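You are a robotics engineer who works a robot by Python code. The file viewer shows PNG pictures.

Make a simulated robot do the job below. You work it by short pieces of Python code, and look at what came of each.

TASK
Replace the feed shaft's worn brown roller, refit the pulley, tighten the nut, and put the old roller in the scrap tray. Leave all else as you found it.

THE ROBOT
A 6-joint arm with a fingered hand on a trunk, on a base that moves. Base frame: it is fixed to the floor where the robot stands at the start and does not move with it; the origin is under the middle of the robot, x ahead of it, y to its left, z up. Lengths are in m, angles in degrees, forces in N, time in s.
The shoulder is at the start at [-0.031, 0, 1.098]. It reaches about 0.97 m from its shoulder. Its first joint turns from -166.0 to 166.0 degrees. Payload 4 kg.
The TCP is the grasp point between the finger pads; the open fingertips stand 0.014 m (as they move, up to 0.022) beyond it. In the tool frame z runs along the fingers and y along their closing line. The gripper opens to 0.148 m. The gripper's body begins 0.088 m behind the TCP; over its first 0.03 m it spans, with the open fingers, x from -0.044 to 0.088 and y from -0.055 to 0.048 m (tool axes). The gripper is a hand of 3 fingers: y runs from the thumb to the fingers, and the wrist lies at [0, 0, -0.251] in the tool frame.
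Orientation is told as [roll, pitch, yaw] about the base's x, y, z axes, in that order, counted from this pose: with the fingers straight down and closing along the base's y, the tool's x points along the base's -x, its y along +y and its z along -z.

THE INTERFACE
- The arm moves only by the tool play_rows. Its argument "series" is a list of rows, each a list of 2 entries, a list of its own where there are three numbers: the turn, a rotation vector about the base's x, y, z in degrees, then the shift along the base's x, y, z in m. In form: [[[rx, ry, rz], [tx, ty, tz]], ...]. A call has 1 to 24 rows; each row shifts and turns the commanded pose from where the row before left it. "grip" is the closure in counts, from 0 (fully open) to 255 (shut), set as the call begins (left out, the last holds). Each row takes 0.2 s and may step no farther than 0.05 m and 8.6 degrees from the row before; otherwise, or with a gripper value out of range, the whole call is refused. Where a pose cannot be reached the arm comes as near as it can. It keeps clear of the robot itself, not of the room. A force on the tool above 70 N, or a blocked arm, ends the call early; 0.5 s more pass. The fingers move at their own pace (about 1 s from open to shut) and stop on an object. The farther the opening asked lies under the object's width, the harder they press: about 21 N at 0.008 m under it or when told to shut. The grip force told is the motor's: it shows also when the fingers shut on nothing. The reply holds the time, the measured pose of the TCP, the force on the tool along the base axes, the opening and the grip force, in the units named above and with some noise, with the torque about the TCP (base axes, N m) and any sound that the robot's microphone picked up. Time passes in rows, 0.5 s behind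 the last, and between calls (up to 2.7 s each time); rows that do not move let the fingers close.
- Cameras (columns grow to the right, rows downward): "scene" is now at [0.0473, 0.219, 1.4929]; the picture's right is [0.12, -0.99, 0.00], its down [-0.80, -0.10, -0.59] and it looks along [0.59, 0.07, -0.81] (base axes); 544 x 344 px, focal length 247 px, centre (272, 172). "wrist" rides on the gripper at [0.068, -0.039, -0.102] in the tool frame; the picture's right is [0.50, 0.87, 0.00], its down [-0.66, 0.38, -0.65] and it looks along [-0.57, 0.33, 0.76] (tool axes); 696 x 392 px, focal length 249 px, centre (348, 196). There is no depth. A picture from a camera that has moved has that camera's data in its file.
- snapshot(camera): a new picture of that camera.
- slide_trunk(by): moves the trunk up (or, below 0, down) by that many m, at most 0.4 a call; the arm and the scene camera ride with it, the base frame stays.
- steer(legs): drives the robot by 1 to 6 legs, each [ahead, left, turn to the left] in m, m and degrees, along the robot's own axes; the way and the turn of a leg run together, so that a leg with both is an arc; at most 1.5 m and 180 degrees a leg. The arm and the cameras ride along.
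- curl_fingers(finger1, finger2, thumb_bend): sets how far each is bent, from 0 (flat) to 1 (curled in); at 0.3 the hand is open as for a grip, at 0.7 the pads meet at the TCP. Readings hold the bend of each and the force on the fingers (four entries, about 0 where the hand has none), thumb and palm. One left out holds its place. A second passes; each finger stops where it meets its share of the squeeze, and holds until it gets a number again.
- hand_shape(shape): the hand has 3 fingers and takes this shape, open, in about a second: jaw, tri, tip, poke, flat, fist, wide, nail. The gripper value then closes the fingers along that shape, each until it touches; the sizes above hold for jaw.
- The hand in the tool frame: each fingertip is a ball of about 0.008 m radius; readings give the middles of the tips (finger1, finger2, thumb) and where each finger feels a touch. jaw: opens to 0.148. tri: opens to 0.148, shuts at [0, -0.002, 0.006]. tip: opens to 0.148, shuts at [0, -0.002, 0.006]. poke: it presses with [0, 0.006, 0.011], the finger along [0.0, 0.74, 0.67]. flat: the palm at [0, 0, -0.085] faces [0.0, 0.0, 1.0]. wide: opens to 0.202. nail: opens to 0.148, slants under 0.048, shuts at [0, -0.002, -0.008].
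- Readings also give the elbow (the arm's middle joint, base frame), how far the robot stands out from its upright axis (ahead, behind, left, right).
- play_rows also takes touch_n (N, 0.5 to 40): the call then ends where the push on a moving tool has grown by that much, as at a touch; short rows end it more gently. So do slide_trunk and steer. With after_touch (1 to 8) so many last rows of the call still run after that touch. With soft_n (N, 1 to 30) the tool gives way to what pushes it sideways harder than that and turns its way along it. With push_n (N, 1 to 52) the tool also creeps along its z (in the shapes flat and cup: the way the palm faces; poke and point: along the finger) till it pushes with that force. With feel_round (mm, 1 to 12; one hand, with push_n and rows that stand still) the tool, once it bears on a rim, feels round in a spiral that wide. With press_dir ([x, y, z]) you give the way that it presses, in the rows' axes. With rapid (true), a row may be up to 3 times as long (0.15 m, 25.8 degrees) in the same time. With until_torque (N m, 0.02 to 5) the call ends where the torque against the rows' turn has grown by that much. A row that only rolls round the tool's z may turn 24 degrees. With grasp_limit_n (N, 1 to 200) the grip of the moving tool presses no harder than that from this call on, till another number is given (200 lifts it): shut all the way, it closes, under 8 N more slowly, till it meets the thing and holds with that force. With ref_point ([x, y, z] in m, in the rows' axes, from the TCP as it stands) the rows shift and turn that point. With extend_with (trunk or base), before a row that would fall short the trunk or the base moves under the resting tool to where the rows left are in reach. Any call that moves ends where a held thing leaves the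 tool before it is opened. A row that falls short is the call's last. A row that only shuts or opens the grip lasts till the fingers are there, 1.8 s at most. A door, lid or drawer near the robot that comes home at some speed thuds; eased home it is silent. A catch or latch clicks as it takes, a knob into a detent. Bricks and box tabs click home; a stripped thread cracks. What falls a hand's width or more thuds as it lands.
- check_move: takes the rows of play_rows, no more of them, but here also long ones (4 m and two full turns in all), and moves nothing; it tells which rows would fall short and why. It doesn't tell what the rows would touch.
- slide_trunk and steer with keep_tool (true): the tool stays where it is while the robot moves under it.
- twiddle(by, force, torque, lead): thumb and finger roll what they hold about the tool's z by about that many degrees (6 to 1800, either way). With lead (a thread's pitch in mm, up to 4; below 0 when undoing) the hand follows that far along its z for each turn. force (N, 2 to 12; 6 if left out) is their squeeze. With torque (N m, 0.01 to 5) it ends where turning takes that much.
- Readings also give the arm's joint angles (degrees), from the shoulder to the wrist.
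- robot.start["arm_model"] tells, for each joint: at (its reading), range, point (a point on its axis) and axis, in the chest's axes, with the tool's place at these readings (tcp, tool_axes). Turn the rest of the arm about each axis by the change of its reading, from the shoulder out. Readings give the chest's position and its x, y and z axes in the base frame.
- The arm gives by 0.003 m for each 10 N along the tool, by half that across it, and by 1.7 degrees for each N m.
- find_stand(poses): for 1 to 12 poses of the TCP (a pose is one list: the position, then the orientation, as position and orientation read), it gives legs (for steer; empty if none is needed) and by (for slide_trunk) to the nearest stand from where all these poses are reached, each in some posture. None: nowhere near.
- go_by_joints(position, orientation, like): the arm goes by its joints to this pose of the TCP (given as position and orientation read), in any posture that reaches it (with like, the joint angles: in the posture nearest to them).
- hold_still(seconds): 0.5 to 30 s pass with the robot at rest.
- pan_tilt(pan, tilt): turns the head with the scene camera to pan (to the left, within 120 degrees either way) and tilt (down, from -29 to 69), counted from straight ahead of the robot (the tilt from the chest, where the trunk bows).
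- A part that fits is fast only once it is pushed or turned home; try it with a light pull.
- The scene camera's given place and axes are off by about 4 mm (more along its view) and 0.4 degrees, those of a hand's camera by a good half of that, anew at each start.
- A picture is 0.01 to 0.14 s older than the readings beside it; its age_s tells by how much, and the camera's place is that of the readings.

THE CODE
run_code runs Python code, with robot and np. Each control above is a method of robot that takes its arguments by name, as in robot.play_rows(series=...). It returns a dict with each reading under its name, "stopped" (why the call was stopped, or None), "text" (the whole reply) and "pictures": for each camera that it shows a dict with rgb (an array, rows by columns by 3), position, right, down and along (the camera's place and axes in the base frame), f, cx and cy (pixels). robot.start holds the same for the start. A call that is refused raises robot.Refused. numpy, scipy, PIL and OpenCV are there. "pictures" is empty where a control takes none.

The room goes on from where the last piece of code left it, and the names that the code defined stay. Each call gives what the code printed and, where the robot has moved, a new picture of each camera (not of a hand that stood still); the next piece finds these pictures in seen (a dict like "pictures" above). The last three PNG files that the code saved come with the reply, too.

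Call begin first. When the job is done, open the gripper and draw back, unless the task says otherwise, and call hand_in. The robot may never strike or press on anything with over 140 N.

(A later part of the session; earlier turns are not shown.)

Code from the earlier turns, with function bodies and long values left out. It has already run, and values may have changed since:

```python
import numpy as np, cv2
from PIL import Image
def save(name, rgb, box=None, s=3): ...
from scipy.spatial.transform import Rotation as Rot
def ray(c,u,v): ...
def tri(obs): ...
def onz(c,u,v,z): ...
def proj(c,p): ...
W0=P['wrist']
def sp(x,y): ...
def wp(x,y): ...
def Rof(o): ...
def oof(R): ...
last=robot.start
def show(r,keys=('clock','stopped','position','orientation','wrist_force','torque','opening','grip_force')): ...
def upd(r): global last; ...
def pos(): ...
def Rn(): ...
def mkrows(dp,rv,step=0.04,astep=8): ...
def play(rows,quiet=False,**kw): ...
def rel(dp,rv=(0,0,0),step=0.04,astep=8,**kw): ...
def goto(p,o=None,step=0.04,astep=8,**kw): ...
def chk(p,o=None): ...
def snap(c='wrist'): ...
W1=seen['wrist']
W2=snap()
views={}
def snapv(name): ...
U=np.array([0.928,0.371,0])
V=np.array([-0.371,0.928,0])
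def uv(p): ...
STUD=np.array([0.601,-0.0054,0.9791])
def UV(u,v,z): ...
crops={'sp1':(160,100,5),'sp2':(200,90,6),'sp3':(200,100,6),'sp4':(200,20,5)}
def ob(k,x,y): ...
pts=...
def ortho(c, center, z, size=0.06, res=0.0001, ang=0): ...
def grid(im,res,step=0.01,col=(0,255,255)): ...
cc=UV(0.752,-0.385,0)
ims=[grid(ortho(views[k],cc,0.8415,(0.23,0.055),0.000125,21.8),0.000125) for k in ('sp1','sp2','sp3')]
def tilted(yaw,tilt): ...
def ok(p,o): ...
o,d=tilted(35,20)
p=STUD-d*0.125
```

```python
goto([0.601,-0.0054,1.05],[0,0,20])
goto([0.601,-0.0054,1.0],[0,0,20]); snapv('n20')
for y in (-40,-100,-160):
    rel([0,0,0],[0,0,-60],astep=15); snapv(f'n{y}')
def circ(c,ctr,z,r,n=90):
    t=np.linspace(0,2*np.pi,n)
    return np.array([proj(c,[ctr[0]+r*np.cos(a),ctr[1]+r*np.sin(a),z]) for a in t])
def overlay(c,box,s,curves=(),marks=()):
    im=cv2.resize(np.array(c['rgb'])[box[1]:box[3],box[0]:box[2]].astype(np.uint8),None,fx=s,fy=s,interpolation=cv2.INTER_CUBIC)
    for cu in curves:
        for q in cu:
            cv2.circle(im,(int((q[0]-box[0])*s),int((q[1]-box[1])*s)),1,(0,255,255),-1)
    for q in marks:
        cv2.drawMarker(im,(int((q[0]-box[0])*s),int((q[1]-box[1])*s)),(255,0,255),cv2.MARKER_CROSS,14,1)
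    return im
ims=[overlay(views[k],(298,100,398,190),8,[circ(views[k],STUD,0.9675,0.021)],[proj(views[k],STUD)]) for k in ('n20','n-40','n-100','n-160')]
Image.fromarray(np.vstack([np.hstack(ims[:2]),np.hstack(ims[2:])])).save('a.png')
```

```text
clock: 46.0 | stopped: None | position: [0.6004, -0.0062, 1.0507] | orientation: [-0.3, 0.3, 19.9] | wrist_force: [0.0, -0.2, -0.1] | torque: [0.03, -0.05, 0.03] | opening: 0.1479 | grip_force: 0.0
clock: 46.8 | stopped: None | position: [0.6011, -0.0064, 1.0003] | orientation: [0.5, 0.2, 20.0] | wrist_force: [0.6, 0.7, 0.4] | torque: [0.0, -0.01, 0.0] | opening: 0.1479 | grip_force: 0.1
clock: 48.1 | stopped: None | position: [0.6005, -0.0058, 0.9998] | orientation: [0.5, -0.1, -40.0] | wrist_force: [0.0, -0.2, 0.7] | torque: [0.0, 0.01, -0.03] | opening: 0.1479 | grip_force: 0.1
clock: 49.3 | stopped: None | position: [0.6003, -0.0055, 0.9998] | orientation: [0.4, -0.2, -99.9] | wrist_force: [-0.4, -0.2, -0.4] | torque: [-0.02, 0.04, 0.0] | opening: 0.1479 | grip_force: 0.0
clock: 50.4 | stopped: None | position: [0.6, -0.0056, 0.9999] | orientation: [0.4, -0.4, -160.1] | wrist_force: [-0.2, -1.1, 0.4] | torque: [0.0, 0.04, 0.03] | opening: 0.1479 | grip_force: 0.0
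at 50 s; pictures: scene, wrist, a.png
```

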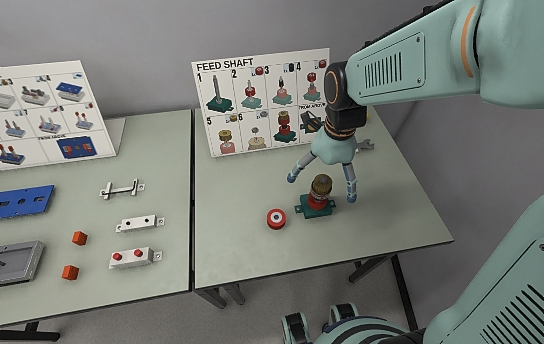

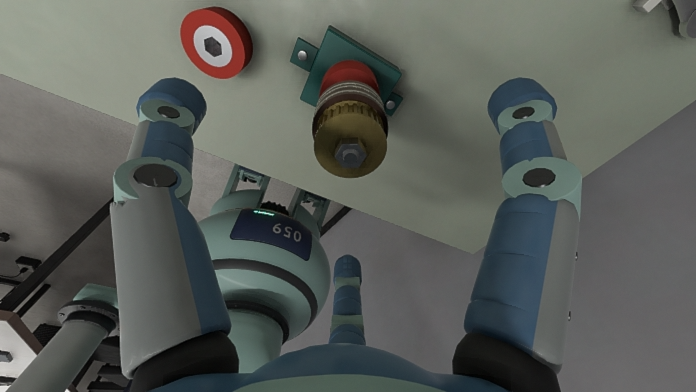

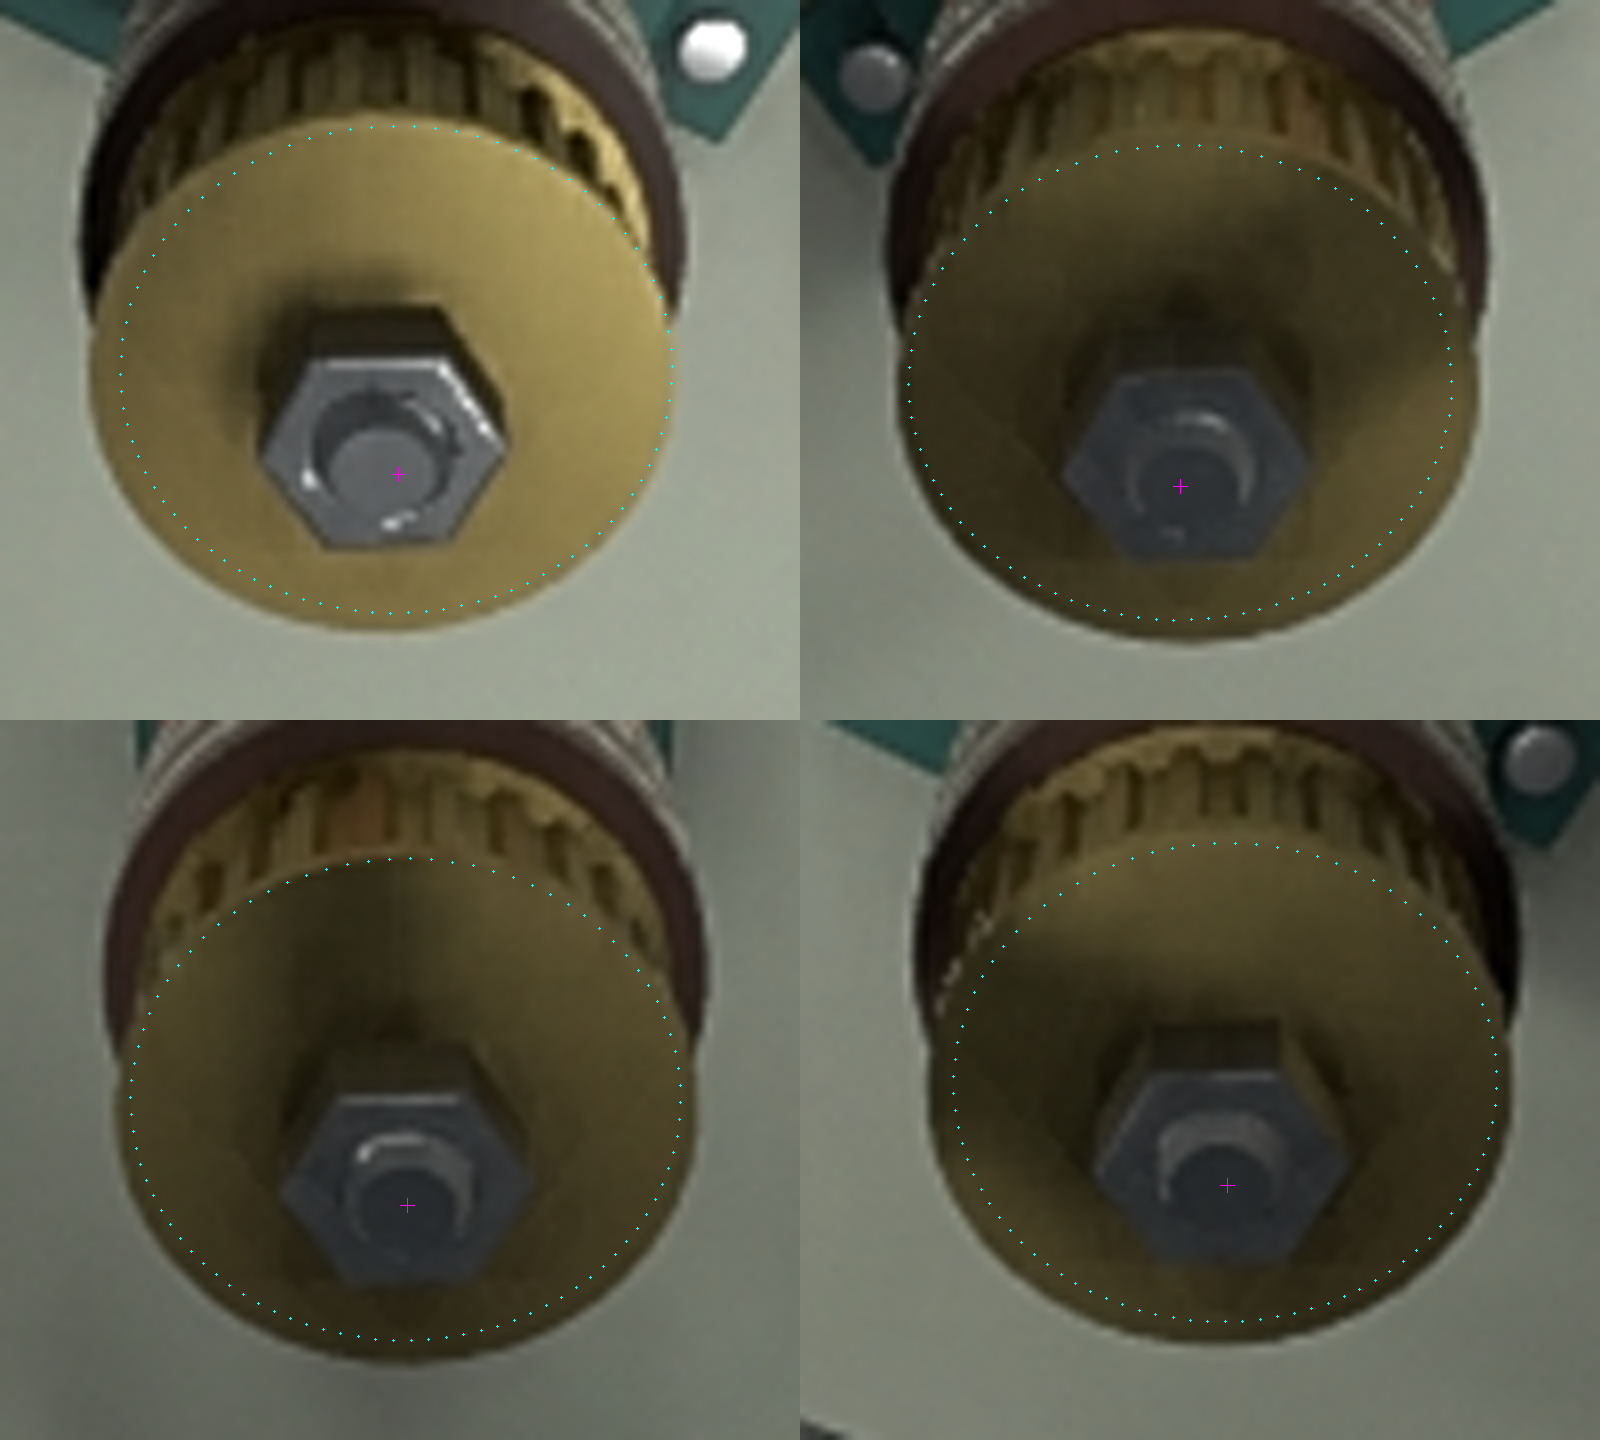

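```python
c=views['side1']
cs=[(0.9675,0.0222),(0.9435,0.0222),(0.9435,0.025),(0.9135,0.025),(0.8815,0.025),(0.8515,0.025),(0.9755,0.0098)]
im=overlay(c,(335,85,435,205),9,[circ(c,STUD,z,r,120) for z,r in cs])
Image.fromarray(im).save('a.png')
def red_center(c,guess,z):
    im=ortho(c,guess,z,0.07,0.0001,0).astype(int)
    m=((im[...,1]>90)&(abs(im[...,0]-im[...,1])<25)&(im[...,2]>im[...,1]-3)).astype(np.uint8)
    return im
RO=np.array([0.533,0.101,0.852])
ims=[grid(ortho(c,RO,0.852,0.07,0.000125,0),0.000125) for c in (W1,W2,views['y0'],views['y-240'],views['n-160'],views['n20'])]
Image.fromarray(np.vstack([np.hstack(ims[:3]),np.hstack(ims[3:])])).save('b.png')
```

```text
at 50 s; pictures: a.png, b.png
```

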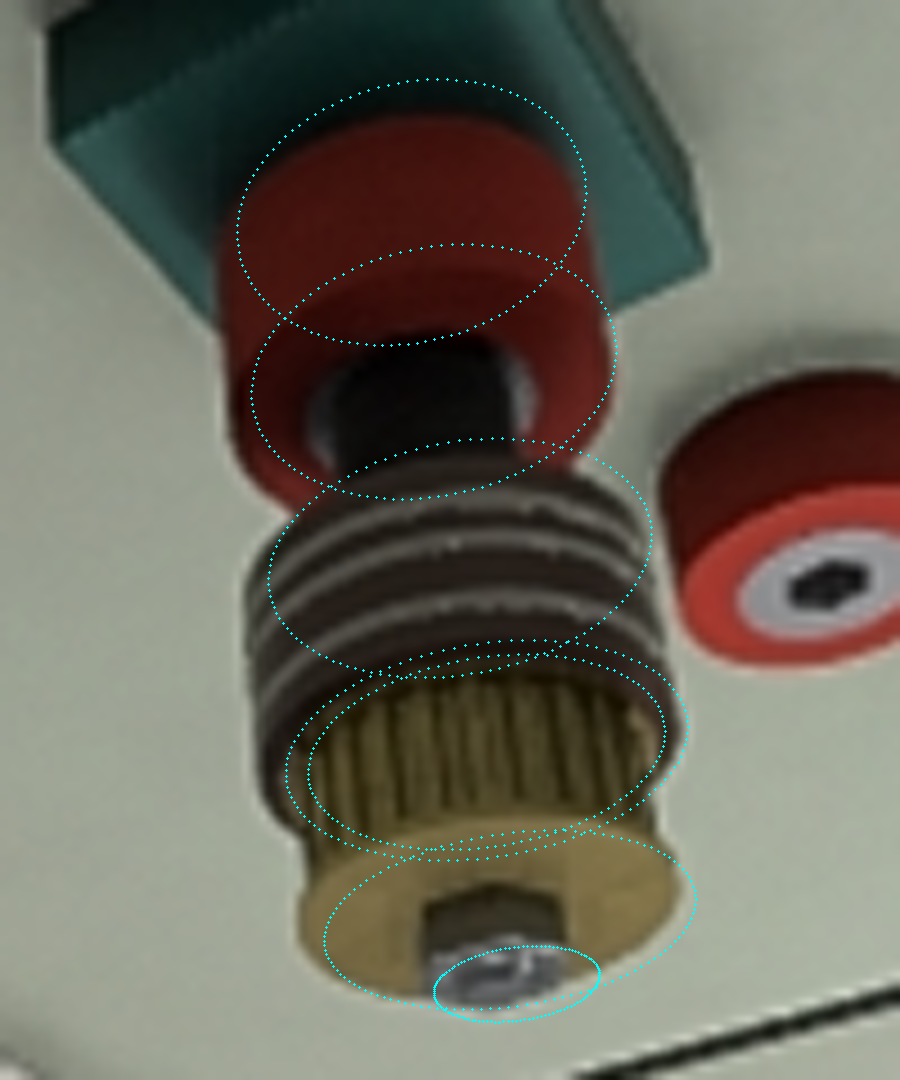

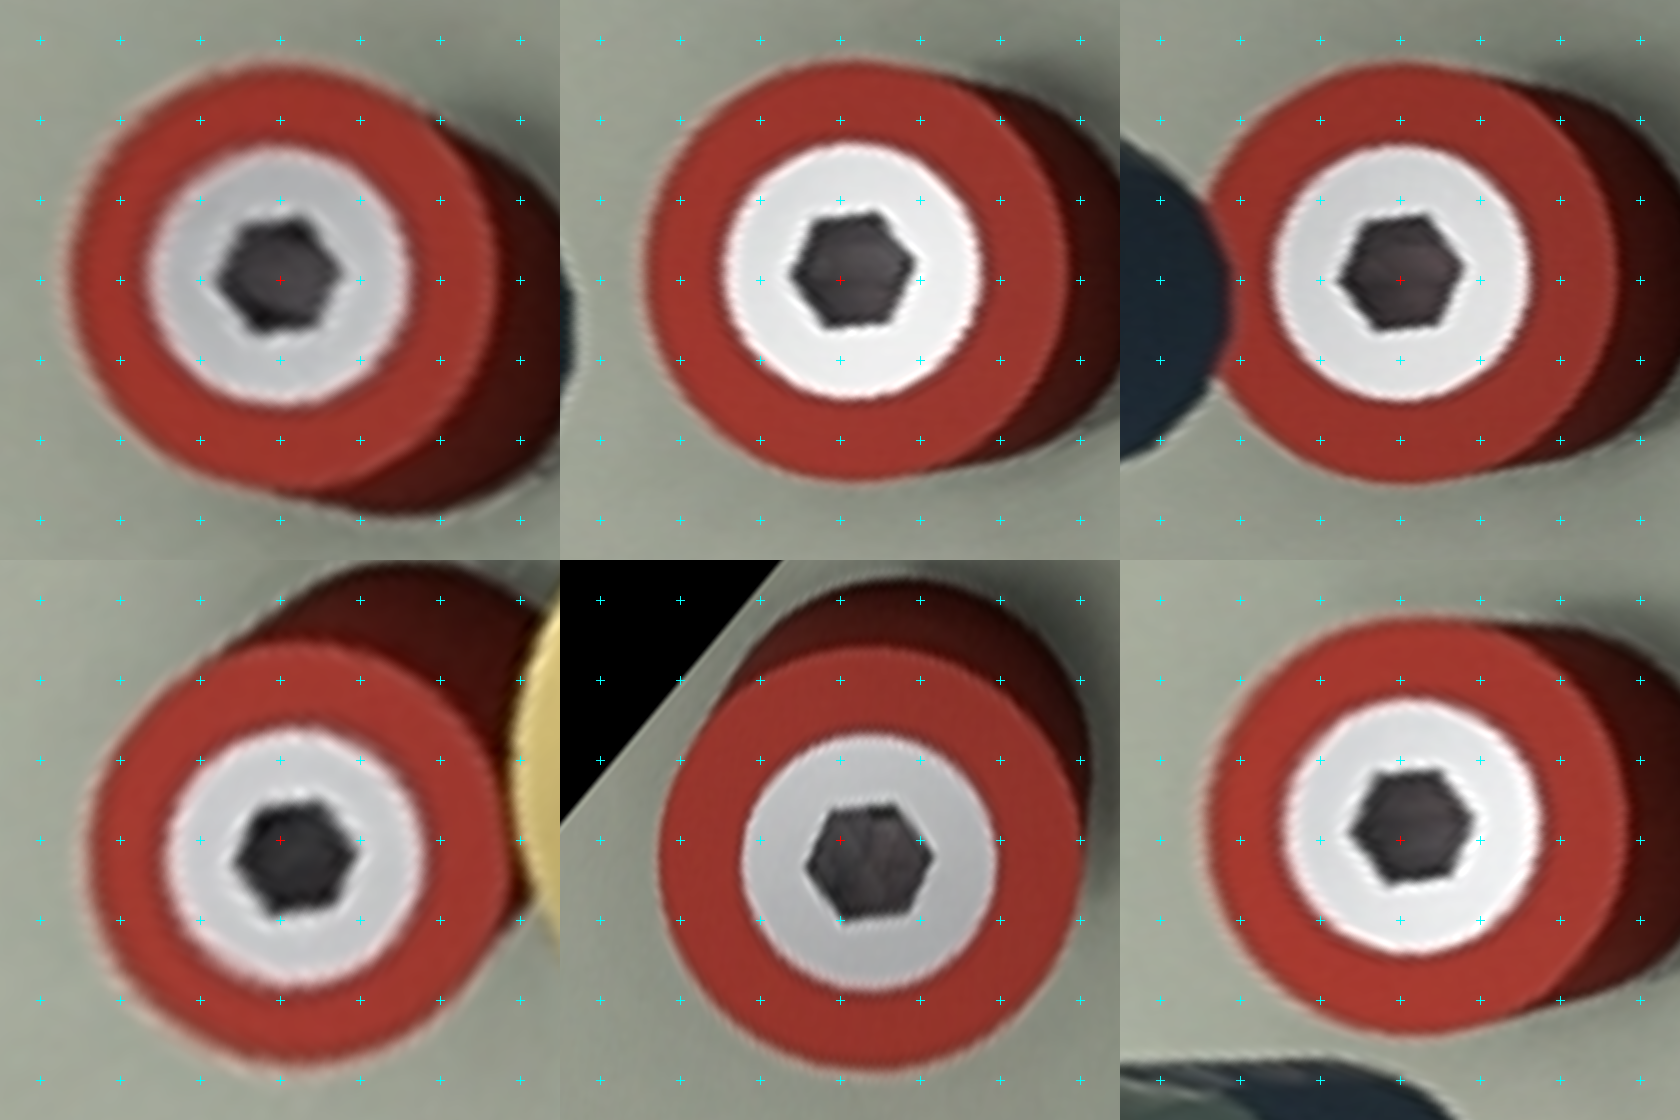

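```python
from scipy.optimize import least_squares
views['W1']=W1;views['W2']=W2;views['W0']=W0
O=[]
for k,(x,y) in zip(['y0','y-60','y-120','y-180','y-240'],[(308,476),(319,482),(321,479),(320,472),(317,474)]): O.append(('stud',k,268+x/4,40+y/4))
O+=[('stud','W2',248+473/5,60+425/5),('stud','W1',180+683/4,90+432/4),('stud','side1',335+497/9,85+987/9)]
for k,(x,y) in zip(['n20','n-40','n-100','n-160'],[(382,476),(389,490),(408,491),(422,468)]): O.append(('stud',k,298+x/8,100+y/8))
for k,(x,y) in zip(['W1','W2','y0','y-240','n-160','n20'],[(279,274),(293,270),(281,273),(295,297),(309,302),(292,266)]):
    q=proj(views[k],RO+np.array([(280-y),(280-x),0])*0.000125);O.append(('roll',k,*q))
O+=[('roll','side1',335+828/9,85+584/9),('roll','W0',200+828/4,130+182/4)]
O+=[('sR','y0',268+116/4,40+141/4),('sL','y0',268+509/4,40+200/4),('sL','y-180',268+120/4,40+138/4),('sR','y-180',268+513/4,40+196/4),
('sL','n20',298+710/8,100+50/8),('sR','n-40',298+75/8,100+78/8),('sR','n-160',298+738/8,100+40/8),('sR','W1',180+537/4,90+150/4),('sL','W1',180+819/4,90+186/4),
('sR','W2',248+251/5,60+66/5),('sL','W2',248+711/5,60+134/5),('sL','y-240',382.5,37),('sR','W0',200+471/4,130+158/4),('sL','W0',200+673/4,130+180/4)]
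for n,o in pts.items():
    if n in('jawv',):continue
    for c,u,v in o:
        k=[kk for kk in views if views[kk] is c][0];O.append((n,k,u,v))
O+=[('card','W2',248+47/5,60+802/5),('card','W1',180+382/4,90+577/4),('card','W0',200+347/4,130+449/4),('ring','W2',248+190/5,60+748/5),('ring','W1',180+483/4,90+541/4)]
names=sorted({o[0] for o in O});vs=sorted({o[1] for o in O})
X0=np.array([tri([(views[k],u,v) for n,k,u,v in O if n==nm])[0] for nm in names])
def corr(c,m,pv=None):
    Rc=np.array([c['right'],c['down'],c['along']]).T
    Rc=Rot.from_matrix(Rc).as_matrix()
    p=c['position']+Rc@m[:3];R=Rc@Rot.from_rotvec(m[3:6]).as_matrix()
    if pv is not None:
        tcp=p+R@np.array([0,-0.03,0.125])
        dR=Rot.from_rotvec(pv[3:]).as_matrix();p=tcp+dR@(p-tcp)+pv[:3];R=dR@R
    d=dict(c);d.update(position=p,right=R[:,0],down=R[:,1],along=R[:,2],f=c['f']*(1+m[6]));return d
def resid(x):
    m=x[:7];X=x[7:7+3*len(names)].reshape(-1,3);PV=x[7+3*len(names):].reshape(-1,6)
    cs={k:corr(views[k],m,PV[i]) for i,k in enumerate(vs)}
    r=[(proj(cs[k],X[names.index(n)])-[u,v])/0.35 for n,k,u,v in O]
    return np.concatenate([np.ravel(r),m[:3]/0.0025,m[3:6]/np.radians(0.3),[m[6]/0.001],(PV[:,:3]/0.0003).ravel(),(PV[:,3:]/np.radians(0.08)).ravel()])
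x0=np.concatenate([np.zeros(7),X0.ravel(),np.zeros(6*len(vs))])
sol=least_squares(resid,x0,x_scale=0.001,loss='soft_l1')
M=sol.x[:7];print(M[:3]*1000,np.degrees(M[3:6]),M[6],np.sqrt(np.mean(sol.fun[:2*len(O)]**2))*0.35, np.sqrt(np.mean(sol.fun[2*len(O)+7:]**2)))
cov=np.linalg.inv(sol.jac.T@sol.jac);print(np.sqrt(np.diag(cov))[:7])
for n,p in zip(names,sol.x[7:7+3*len(names)].reshape(-1,3)):print(n,p.round(4),np.round([p@U,p@V],4))
```

```text
[ 0.59105524 -4.1853797   0.613082  ] [ 0.0775711  -0.11596677  0.03072599] -0.0002100771632403746 8.564179039602847 0.7952570312660371
[0.00027011 0.00143911 0.00176737 0.00190993 0.00148964 0.00179801
 0.00101675]
G [ 0.8349 -0.0487  0.8335] [ 0.7567 -0.3549]
Lfar_j [ 0.8888 -0.1112  0.8258] [ 0.7835 -0.433 ]
Lnear_j [ 0.8421 -0.1303  0.8263] [ 0.7331 -0.4334]
Rfar_j [ 0.8577 -0.0369  0.8274] [ 0.7822 -0.3524]
Rnear_j [ 0.8118 -0.0557  0.8269] [ 0.7327 -0.3529]
Rnear_r [ 0.8083 -0.0471  0.8271] [ 0.7327 -0.3436]
card [ 0.877  -0.0247  0.8209] [ 0.8047 -0.3483]
one [ 0.8647 -0.1239  0.8325] [ 0.7565 -0.4358]
restbase [ 0.8116 -0.0562  0.8169] [ 0.7323 -0.3532]
ring [0.813  0.0075 0.8359] [ 0.7572 -0.2947]
roll [0.5319 0.0999 0.846 ] [ 0.5306 -0.1046]
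sL [0.582  0.0427 0.8242] [ 0.5559 -0.1763]
sR [ 0.6208 -0.0535  0.8246] [ 0.5562 -0.28  ]
stud [ 0.6013 -0.0055  0.9713] [ 0.556  -0.2282]
at 50 s; pictures: none, as the robot has not moved
```

```python
R_=sol.fun[:2*len(O)].reshape(-1,2)*0.35
for o,r in zip(O,R_):
    if np.linalg.norm(r)>0.7: print(o,r.round(1))
O=[o for o,r in zip(O,R_) if np.linalg.norm(r)<2]
sol=least_squares(resid,sol.x,x_scale=0.001,loss='soft_l1')
M=sol.x[:7];print(M[:3]*1000,np.degrees(M[3:6]),M[6],np.sqrt(np.mean(sol.fun[:2*len(O)]**2))*0.35, np.sqrt(np.mean(sol.fun[2*len(O)+7:]**2)))
cov=np.linalg.inv(sol.jac.T@sol.jac);print(np.sqrt(np.diag(cov))[:7])
for n,p in zip(names,sol.x[7:7+3*len(names)].reshape(-1,3)):print(n,p.round(4),np.round([p@U,p@V],4))
```

```text
('sL', 'y-240', 382.5, 37) [-62.1  81.9]
('Rnear_j', 'sp1', 397.6, 156.6) [ 1.2 -0.1]
('ring', 'W1', 300.75, 225.25) [-0.1  0.8]
[ 0.54494292 -4.14703472  0.44649014] [ 0.06520484 -0.10400483  0.04874805] -0.00022930332262661448 0.2204588670734509 0.7771410509688041
[0.00026829 0.00141021 0.00174091 0.00191356 0.00148907 0.0018034
 0.00102269]
G [ 0.8348 -0.0487  0.8336] [ 0.7567 -0.3549]
Lfar_j [ 0.8888 -0.1112  0.8259] [ 0.7835 -0.433 ]
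Lnear_j [ 0.8421 -0.1303  0.8264] [ 0.7331 -0.4334]
Rfar_j [ 0.8577 -0.0369  0.8275] [ 0.7822 -0.3524]
Rnear_j [ 0.8118 -0.0557  0.827 ] [ 0.7327 -0.3529]
Rnear_r [ 0.8083 -0.0471  0.8272] [ 0.7326 -0.3436]
card [ 0.877  -0.0247  0.8211] [ 0.8047 -0.3482]
one [ 0.8647 -0.1239  0.8326] [ 0.7565 -0.4358]
restbase [ 0.8116 -0.0561  0.817 ] [ 0.7323 -0.3532]
ring [0.813  0.0075 0.836 ] [ 0.7572 -0.2947]
roll [0.5319 0.0999 0.8461] [ 0.5306 -0.1046]
sL [0.5819 0.0428 0.8247] [ 0.5559 -0.1762]
sR [ 0.6208 -0.0535  0.8247] [ 0.5562 -0.2799]
stud [ 0.6013 -0.0055  0.9713] [ 0.556  -0.2282]
at 50 s; pictures: none, as the robot has not moved
```

```python
rel([0,0,0.05]); rel([0,0,0],[0,0,120],astep=20)
goto(UV(0.56,-0.40,1.03),[0,0,-40])
Z=[[0,0,0],[0,0,0]]
def grip(g,n=1,**kw): return play([Z]*n,quiet=True,grip=int(g),**kw)
tab={};ims=[]
for sh in ('jaw','tri','tip','nail'):
    upd(robot.hand_shape(shape=sh))
    for g in (0,100,150,180,200,220,255):
        r=grip(g);tab[sh,g]=r
        print(sh,g,r['opening'],r['fingertips'],r['bend'])
        if g in(200,): ims.append(np.array(snap()['rgb']))
Image.fromarray(np.vstack([np.hstack(ims[:2]),np.hstack(ims[2:])])).save('a.png')
```

```text
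clock: 51.3 | stopped: None | position: [0.6003, -0.0061, 1.0509] | orientation: [0.4, -0.1, -160.0] | wrist_force: [-0.5, -0.6, 0.1] | torque: [-0.01, 0.0, 0.0] | opening: 0.1479 | grip_force: 0.0
clock: 53.0 | stopped: None | position: [0.5994, -0.0056, 1.0512] | orientation: [0.6, -0.1, -39.8] | wrist_force: [0.3, 0.9, 0.4] | torque: [-0.02, -0.01, -0.03] | opening: 0.1479 | grip_force: 0.1
clock: 54.4 | stopped: None | position: [0.6683, -0.164, 1.0298] | orientation: [0.1, 0.3, -39.7] | wrist_force: [0.5, -0.5, -1.1] | torque: [0.03, 0.0, 0.0] | opening: 0.1479 | grip_force: 0.1
jaw 0 0.1479 [[0.0707, 0.0414, 0.0061], [-0.0704, 0.0411, 0.006], [0.0001, -0.0828, 0.0057]] [0.3, 0.3, 0.3]
jaw 100 0.0903 [[0.0446, 0.0254, 0.0057], [-0.0448, 0.0264, 0.0062], [0.0, -0.0543, 0.006]] [0.46, 0.46, 0.45]
jaw 150 0.0594 [[0.0329, 0.0195, 0.0063], [-0.0329, 0.0188, 0.0056], [0.0005, -0.0379, 0.0062]] [0.54, 0.54, 0.54]
jaw 180 0.044 [[0.0248, 0.0141, 0.0048], [-0.0256, 0.0129, 0.0051], [0.0, -0.0288, 0.0056]] [0.59, 0.59, 0.58]
jaw 200 0.0331 [[0.0204, 0.0117, 0.0049], [-0.0204, 0.0121, 0.0053], [0.0, -0.0228, 0.0057]] [0.62, 0.62, 0.61]
jaw 220 0.0188 [[0.0066, 0.0037, -0.0007], [-0.0075, 0.0043, 0.0006], [-0.0001, -0.0089, 0.002]] [0.72, 0.72, 0.66]
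jaw 255 0.0001 [[0.005, 0.0041, 0.0065], [-0.0049, 0.0042, 0.0055], [-0.0001, -0.0048, 0.0065]] [0.71, 0.71, 0.7]
tri 0 0.1477 [[0.0708, 0.0403, 0.0063], [-0.0704, 0.0406, 0.006], [0.0003, -0.0823, 0.0065]] [0.3, 0.3, 0.3]
tri 100 0.0889 [[0.0448, 0.0252, 0.0062], [-0.045, 0.0259, 0.0062], [0.0003, -0.0537, 0.0059]] [0.46, 0.46, 0.46]
tri 150 0.0613 [[0.0332, 0.0192, 0.0052], [-0.0336, 0.0188, 0.0049], [0.0, -0.0385, 0.006]] [0.54, 0.54, 0.54]
tri 180 0.0432 [[0.0252, 0.014, 0.0057], [-0.0238, 0.0141, 0.0054], [0.0013, -0.0284, 0.0061]] [0.59, 0.6, 0.59]
tri 200 0.0313 [[0.0213, 0.012, 0.0056], [-0.0189, 0.0121, 0.0061], [-0.0002, -0.0236, 0.0062]] [0.62, 0.62, 0.62]
tri 220 0.0197 [[0.0145, 0.0088, 0.0063], [-0.0153, 0.0096, 0.0055], [0.0001, -0.0181, 0.0061]] [0.65, 0.65, 0.65]
tri 255 0.0002 [[0.005, 0.0042, 0.0058], [-0.0065, 0.0032, 0.0046], [-0.0007, -0.0044, 0.0063]] [0.7, 0.71, 0.7]
tip 0 0.148 [[0.0716, 0.0407, 0.0062], [-0.071, 0.0414, 0.0064], [0.0, -0.0826, 0.0058]] [0.3, 0.3, 0.3]
tip 100 0.0905 [[0.0453, 0.0265, 0.0063], [-0.0457, 0.0257, 0.0061], [0.0002, -0.0543, 0.0061]] [0.46, 0.46, 0.45]
tip 150 0.0604 [[0.0317, 0.0197, 0.0054], [-0.0316, 0.0196, 0.0051], [0.0002, -0.0378, 0.0059]] [0.54, 0.54, 0.54]
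tip 180 0.0434 [[0.0246, 0.0147, 0.0062], [-0.0253, 0.0146, 0.0056], [-0.0005, -0.0294, 0.0059]] [0.59, 0.59, 0.59]
tip 200 0.0309 [[0.0176, 0.0109, 0.0048], [-0.0189, 0.011, 0.0052], [-0.0005, -0.0215, 0.0045]] [0.63, 0.63, 0.62]
tip 220 0.0195 [[0.0076, 0.0031, 0.0022], [-0.0087, 0.0035, 0.0007], [0.0004, -0.0115, 0.002]] [0.71, 0.71, 0.65]
tip 255 0.0 [[0.0046, 0.0032, 0.0058], [-0.0069, 0.0024, 0.0057], [-0.0001, -0.0055, 0.0057]] [0.71, 0.71, 0.7]
nail 0 0.148 [[0.0713, 0.0411, 0.0059], [-0.0709, 0.0406, 0.0058], [0.0001, -0.0818, 0.0058]] [0.3, 0.3, 0.3]
nail 100 0.0885 [[0.0446, 0.0255, 0.0061], [-0.0445, 0.0256, 0.0061], [0.0002, -0.0525, 0.0062]] [0.46, 0.46, 0.46]
nail 150 0.062 [[0.0242, 0.0133, -0.0015], [-0.0238, 0.0138, -0.0012], [0.0005, -0.0306, -0.001]] [0.62, 0.61, 0.51]
nail 180 0.0414 [[0.0243, 0.0143, -0.0089], [-0.0239, 0.0137, -0.0086], [-0.0008, -0.0291, -0.0087]] [0.64, 0.64, 0.51]
nail 200 0.0308 [[0.0203, 0.0119, -0.009], [-0.0205, 0.0106, -0.008], [-0.0001, -0.025, -0.0085]] [0.67, 0.67, 0.54]
nail 220 0.02 [[0.0141, 0.0078, -0.0089], [-0.0145, 0.0081, -0.0087], [0.0006, -0.0178, -0.0086]] [0.71, 0.71, 0.58]
nail 255 0.0 [[0.0075, 0.0036, -0.007], [-0.0067, 0.0043, -0.0067], [0.0003, -0.0068, -0.0074]] [0.74, 0.74, 0.64]
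at 92 s; pictures: scene, wrist, a.png
```

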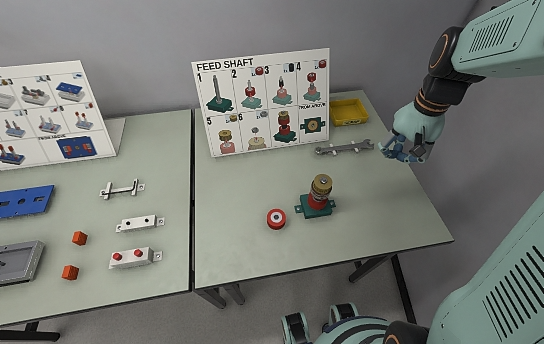

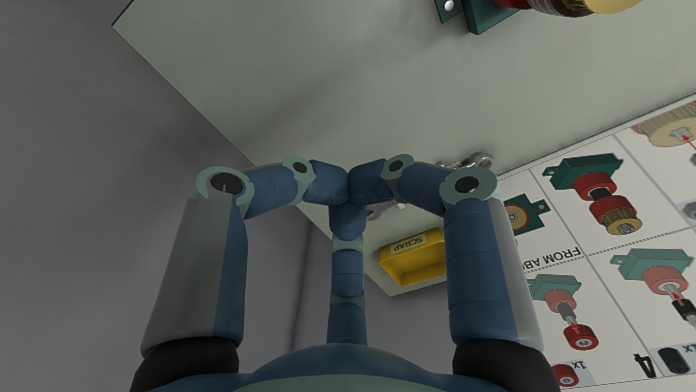

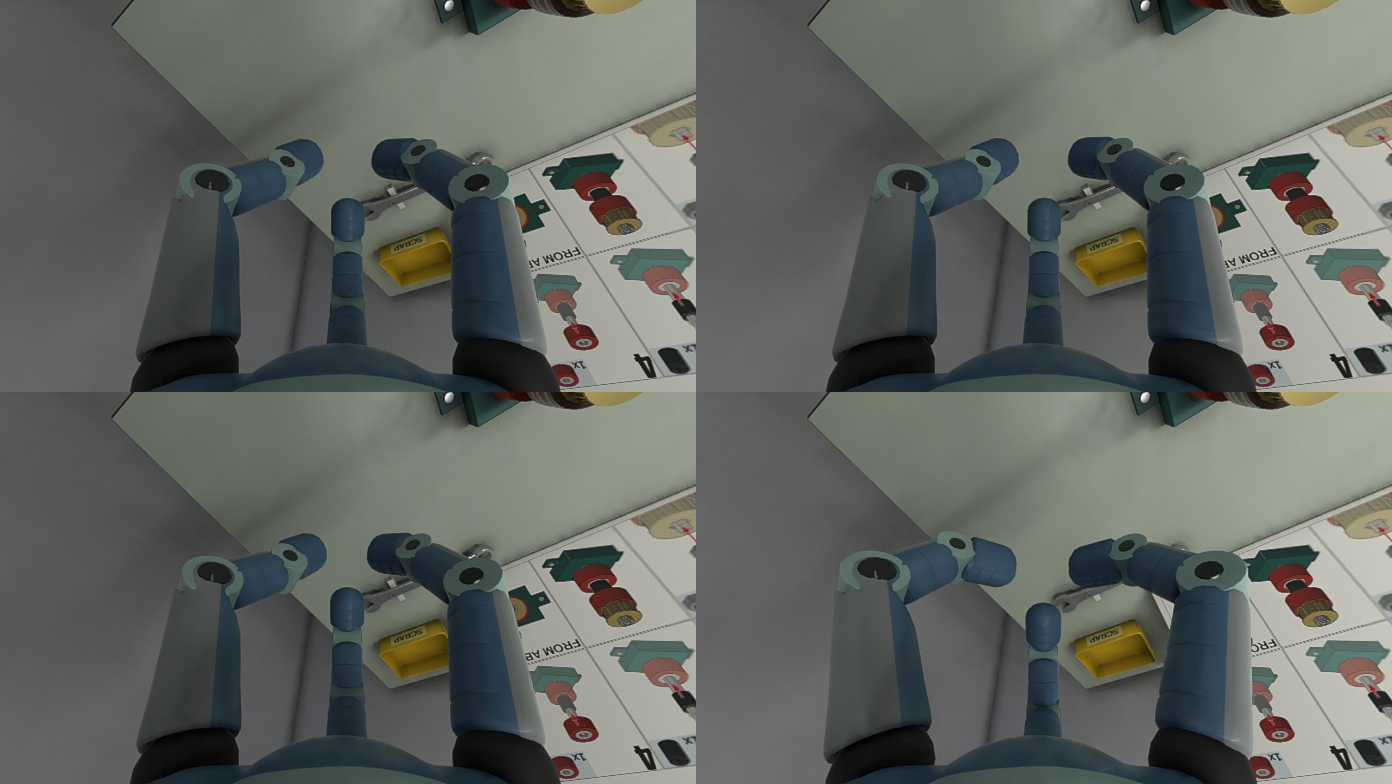

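```python
upd(robot.hand_shape(shape='tri')); grip(150)
p=UV(0.56,-0.40,0.85);goto(p,[0,0,-40])
def still(t=1.0):
    r=upd(robot.hold_still(seconds=t));return r
r=still(0.6);show(r)
r=rel([0,0,-0.028],step=0.002,touch_n=2.5);print(r['text'])
r=still(0.8);show(r);print(r['fingertips'],r['finger forces'])
```

```text
clock: 96.8 | stopped: None | position: [0.6677, -0.1622, 0.8489] | orientation: [-0.1, -0.2, -40.2] | wrist_force: [-0.6, 1.1, -0.5] | torque: [0.0, 0.01, 0.03] | opening: 0.0604 | grip_force: 0.0
clock: 97.4 | stopped: None | position: [0.6675, -0.1621, 0.8494] | orientation: [0.0, -0.3, -40.3] | wrist_force: [0.5, 0.1, -0.3] | torque: [0.01, 0.04, 0.0] | opening: 0.0604 | grip_force: 0.1
clock: 99.6 | stopped: stopped in row 9: the force on the tool changed by as much as was asked; the commanded pose now lies on the row's line, as far along as the tool got | position: [0.6682, -0.1631, 0.8359] | orientation: [0.0, -0.2, -40.3] | wrist_force: [0.4, 0.1, -0.3] | torque: [0.03, 0.02, 0.04] | opening: 0.0607 | grip_force: 0.1
clock: 99.6
position: [0.6682, -0.1631, 0.8359]
orientation: [0.0, -0.2, -40.3]
wrist_force: [0.4, 0.1, -0.3]
torque: [0.03, 0.02, 0.04]
opening: 0.0607
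grip_force: 0.1
shape: tri
bend: [0.54, 0.54, 0.54]
finger forces: [0.4, 0.1, 0.0, 0.0, 0.0, 0.0]
fingertips: [[0.0331, 0.0189, 0.0066], [-0.0331, 0.0185, 0.0064], [-0.0003, -0.0382, 0.0053]]
touch: [[0.033, 0.0196, 0.0152], -, -]
joint angles: [22.0, 26.5, 0.0, 120.5, 7.4, 24.8, -56.5]
elbow: [0.4892, -0.1442, 1.3867]
joints allow a turn about the tool's z of: [230.0, -110.0]
trunk travel left (down, up): [-0.25, 0.067]
robot x, y, heading: [0.2741, -0.1434, 21.7]
stands out: [0.43, 0.293, 0.345, 0.26]
chest position: [0.2167, -0.1707, 1.1024]
chest axes: [[0.9179, 0.3658, -0.1541], [-0.3702, 0.929, 0.0], [0.1432, 0.0571, 0.9881]]
head pan, tilt: [-9.9, 55.1]
stopped in row 9: the force on the tool changed by as much as was asked; the commanded pose now lies on the row's line, as far along as the tool got
clock: 100.4 | stopped: None | position: [0.6682, -0.1631, 0.8359] | orientation: [0.0, -0.2, -40.3] | wrist_force: [-0.5, 0.4, 0.0] | torque: [0.01, 0.0, -0.01] | opening: 0.0607 | grip_force: 0.1
[[0.0331, 0.0189, 0.0066], [-0.0331, 0.0185, 0.0064], [-0.0003, -0.0382, 0.0053]] [0.2, 0.0, 0.0, 0.1, 0.1, 0.0]
at 100 s; pictures: scene, wrist
```

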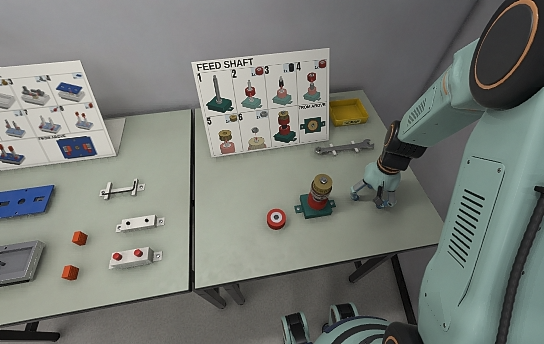

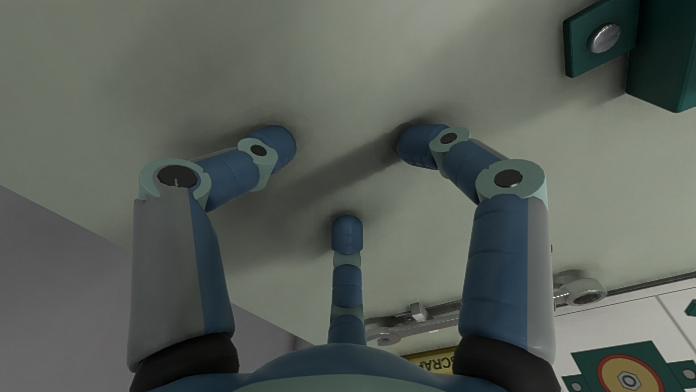

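```python
snapv('low1')
rel([0,0,0.19])
upd(robot.hand_shape(shape='tri')); r=grip(205,3);print(r['fingertips'])
SH=np.array([0.6013,-0.0055,0])
goto(SH+[0,0,1.03],[0,0,-40]);
goto(SH+[0,0,1.0],[0,0,-40],step=0.015);r=still(0.5);show(r);print(r['fingertips'])
save('a.png',snap()['rgb'],(248,80,448,240),6)
```

```text
clock: 101.9 | stopped: None | position: [0.6683, -0.1616, 1.0258] | orientation: [0.0, -0.3, -40.3] | wrist_force: [0.4, 0.0, -0.3] | torque: [-0.03, 0.0, 0.01] | opening: 0.0607 | grip_force: 0.1
[[0.0182, 0.0111, 0.0053], [-0.0189, 0.0105, 0.0048], [-0.0001, -0.022, 0.0058]]
clock: 107.2 | stopped: None | position: [0.6006, -0.0061, 1.0327] | orientation: [-0.2, -0.4, -40.3] | wrist_force: [0.1, -0.4, -0.6] | torque: [0.04, 0.03, 0.02] | opening: 0.0285 | grip_force: 0.0
clock: 108.2 | stopped: None | position: [0.6021, -0.0048, 0.9983] | orientation: [0.1, 0.1, -39.8] | wrist_force: [1.5, -0.3, -0.7] | torque: [0.0, 0.01, 0.01] | opening: 0.0285 | grip_force: 0.1
clock: 108.7 | stopped: None | position: [0.602, -0.0049, 0.9985] | orientation: [0.1, 0.1, -39.8] | wrist_force: [-1.1, 0.4, 0.4] | torque: [0.05, -0.03, 0.0] | opening: 0.0285 | grip_force: 0.0
[[0.0193, 0.0113, 0.006], [-0.0192, 0.0109, 0.0059], [-0.0001, -0.022, 0.0058]]
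at 109 s; pictures: scene, wrist, a.png
```

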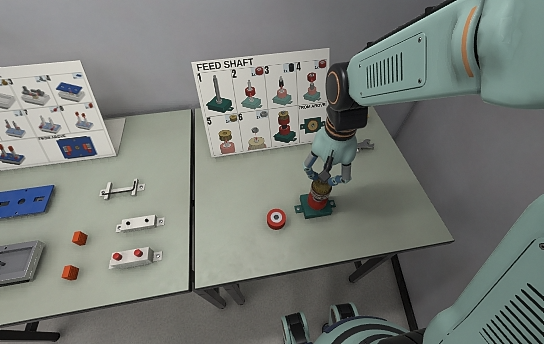

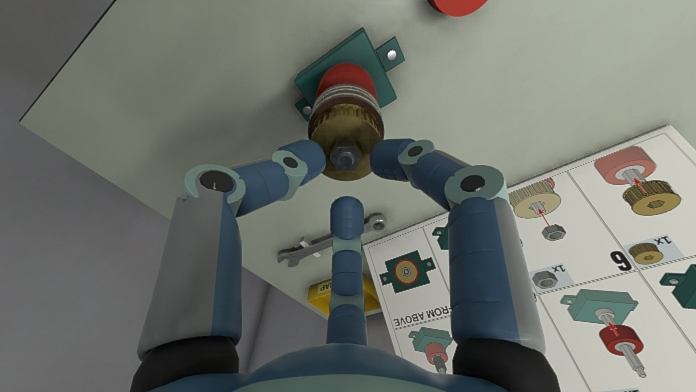

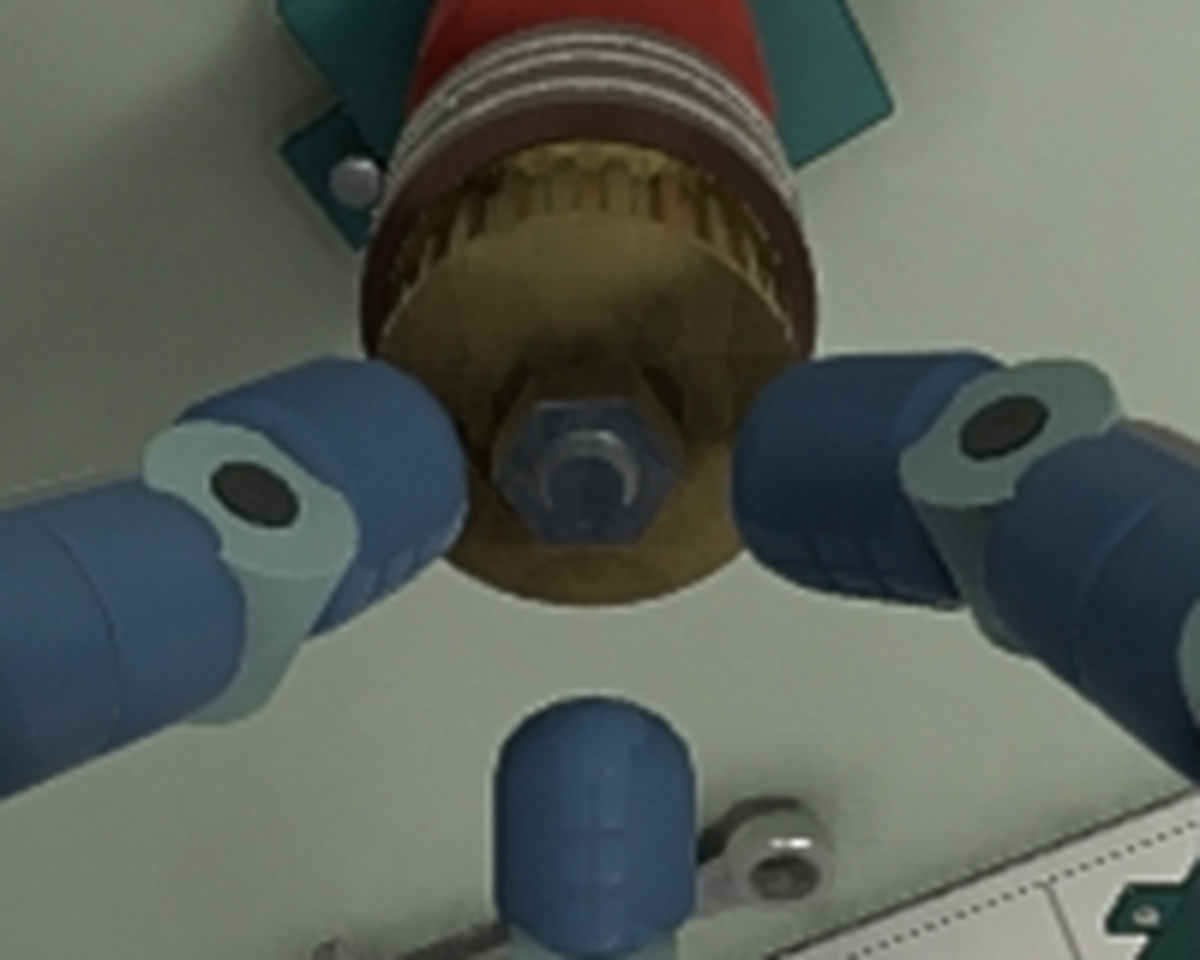

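```python
def fine(p,o=None,tol=0.0004,n=3,quiet=False,**kw):
    for i in range(n):
        still(0.5)
        e=np.array(p)-pos()
        rv=np.zeros(3) if o is None else Rot.from_matrix(Rof(o)@Rn().T).as_rotvec(degrees=True)
        if np.linalg.norm(e)<tol and np.linalg.norm(rv)<0.3: break
        play(mkrows(e,rv,0.01,4)+[Z],quiet=True,**kw)
    if not quiet: show(last)
r=grip(210,2);print(r['fingertips'])
fine(SH+[0,0,0.995],[0,0,-40])
r=rel([0,0,-0.024],step=0.001,touch_n=2.0);print(r['fingertips'],r.get('touch'),r['finger forces'])
r=still(0.8);show(r)
```

```text
[[0.0175, 0.01, 0.0059], [-0.0189, 0.0093, 0.0062], [-0.0007, -0.0209, 0.0052]]
clock: 112.7 | stopped: None | position: [0.6034, -0.0057, 0.9957] | orientation: [-0.3, 0.4, -40.3] | wrist_force: [0.0, -1.0, 0.5] | torque: [0.01, -0.01, 0.06] | opening: 0.0268 | grip_force: 0.1
clock: 117.3 | stopped: stopped in row 20: the force on the tool changed by as much as was asked; the commanded pose now lies on the row's line, as far along as the tool got | position: [0.6025, -0.0065, 0.9784] | orientation: [-0.2, 0.4, -40.3] | wrist_force: [-0.5, 0.3, 1.1] | torque: [-0.02, 0.01, -0.04] | opening: 0.027 | grip_force: 0.0
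[[0.0175, 0.01, 0.0059], [-0.0185, 0.011, 0.0065], [-0.0007, -0.0209, 0.0052]] None [0.0, 0.3, 0.0, 0.0, 0.0, 0.0]
clock: 118.1 | stopped: None | position: [0.6026, -0.0065, 0.9784] | orientation: [-0.2, 0.4, -40.3] | wrist_force: [0.9, 0.5, 0.1] | torque: [0.05, -0.03, 0.0] | opening: 0.027 | grip_force: 0.0
at 118 s; pictures: scene, wrist
```

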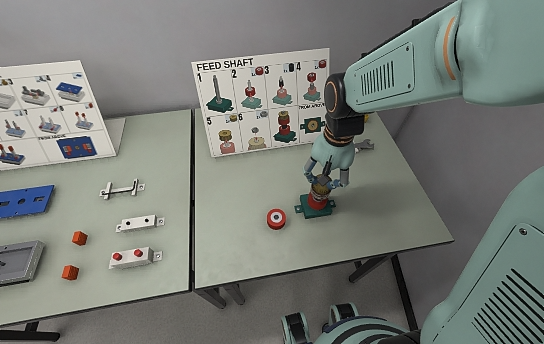

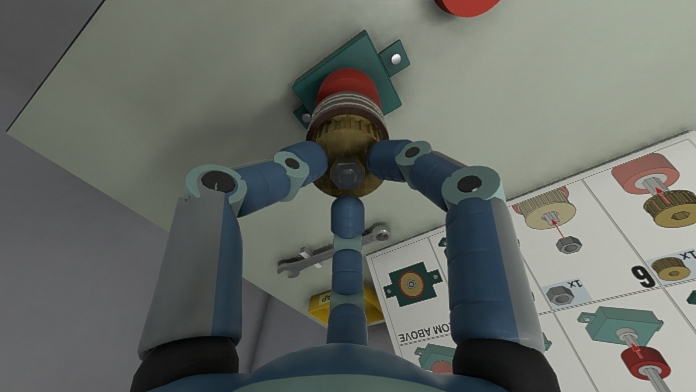

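```python
for i in range(3):
    r=play([[[0,0,0],[0,0,-0.0007]],Z,Z,Z],quiet=True);print(r['position'],r['wrist_force'],r['finger forces'],r.get('touch'))
    if r['wrist_force'][2]>2.5:break
snapv('low2')
rel([0,0,0.025],step=0.01)
for d in ([1,0,0],)*4+([-1,0,0],)*4+([0,1,0],)*3+([0,-1,0],)*3:
    r=play([[[0,0,0],(np.array(d)*0.0007).tolist()],Z,Z],quiet=True);print(d,r['position'],r['orientation'],r['joint angles'])
```

```text
[0.6024, -0.0051, 0.9789] [1.2, 0.2, 3.3] [0.0, 3.1, 0.1, 0.1, 0.1, 0.1] [None, [-0.0176, 0.01, 0.0154], None]
clock: 120.0 | stopped: None | position: [0.6014, -0.0057, 1.0024] | orientation: [-0.2, 0.4, -40.3] | wrist_force: [-0.5, -0.2, 0.2] | torque: [-0.01, -0.01, 0.0] | opening: 0.0268 | grip_force: 0.1
[1, 0, 0] [0.6031, -0.006, 1.0021] [-0.2, 0.4, -40.3] [-1.6, 2.5, 0.0, 120.9, 0.0, 48.0, -26.4]
[1, 0, 0] [0.6045, -0.0056, 1.0017] [-0.2, 0.4, -40.3] [-1.5, 2.7, 0.0, 120.8, 0.0, 48.1, -26.5]
[1, 0, 0] [0.6045, -0.0056, 1.0017] [-0.2, 0.4, -40.3] [-1.5, 2.7, 0.0, 120.8, 0.0, 48.1, -26.5]
[1, 0, 0] [0.605, -0.0054, 1.0023] [-0.2, 0.4, -40.3] [-1.3, 2.8, 0.0, 120.6, 0.0, 48.1, -26.7]
[-1, 0, 0] [0.605, -0.0054, 1.0024] [-0.2, 0.4, -40.3] [-1.3, 2.8, 0.0, 120.6, 0.0, 48.1, -26.7]
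[-1, 0, 0] [0.6047, -0.0053, 1.0025] [-0.2, 0.4, -40.3] [-1.5, 2.7, 0.0, 120.8, 0.0, 48.1, -26.5]
[-1, 0, 0] [0.6033, -0.006, 1.0003] [-0.2, 0.4, -40.3] [-1.6, 2.6, 0.0, 121.0, 0.0, 47.9, -26.4]
[-1, 0, 0] [0.6033, -0.006, 1.0003] [-0.2, 0.4, -40.3] [-1.6, 2.6, 0.0, 121.0, 0.0, 47.9, -26.4]
[0, 1, 0] [0.6033, -0.006, 1.0003] [-0.2, 0.4, -40.3] [-1.6, 2.6, 0.0, 121.0, 0.0, 47.9, -26.4]
[0, 1, 0] [0.6022, -0.0034, 1.0009] [-0.2, 0.4, -40.3] [-1.7, 2.7, 0.0, 121.0, 0.0, 47.9, -26.3]
[0, 1, 0] [0.6027, -0.003, 1.0035] [-0.2, 0.4, -40.3] [-1.9, 2.6, 0.0, 120.8, -0.1, 48.1, -26.1]
[0, -1, 0] [0.6028, -0.0042, 1.0021] [-0.2, 0.4, -40.3] [-1.8, 2.6, 0.0, 120.9, 0.0, 48.0, -26.2]
[0, -1, 0] [0.6025, -0.0058, 1.0019] [-0.2, 0.4, -40.3] [-1.6, 2.6, 0.0, 120.9, 0.0, 48.0, -26.4]
[0, -1, 0] [0.6027, -0.0052, 1.0012] [-0.2, 0.4, -40.3] [-1.5, 2.6, 0.0, 121.0, 0.0, 48.0, -26.6]
at 130 s; pictures: scene, wrist
```

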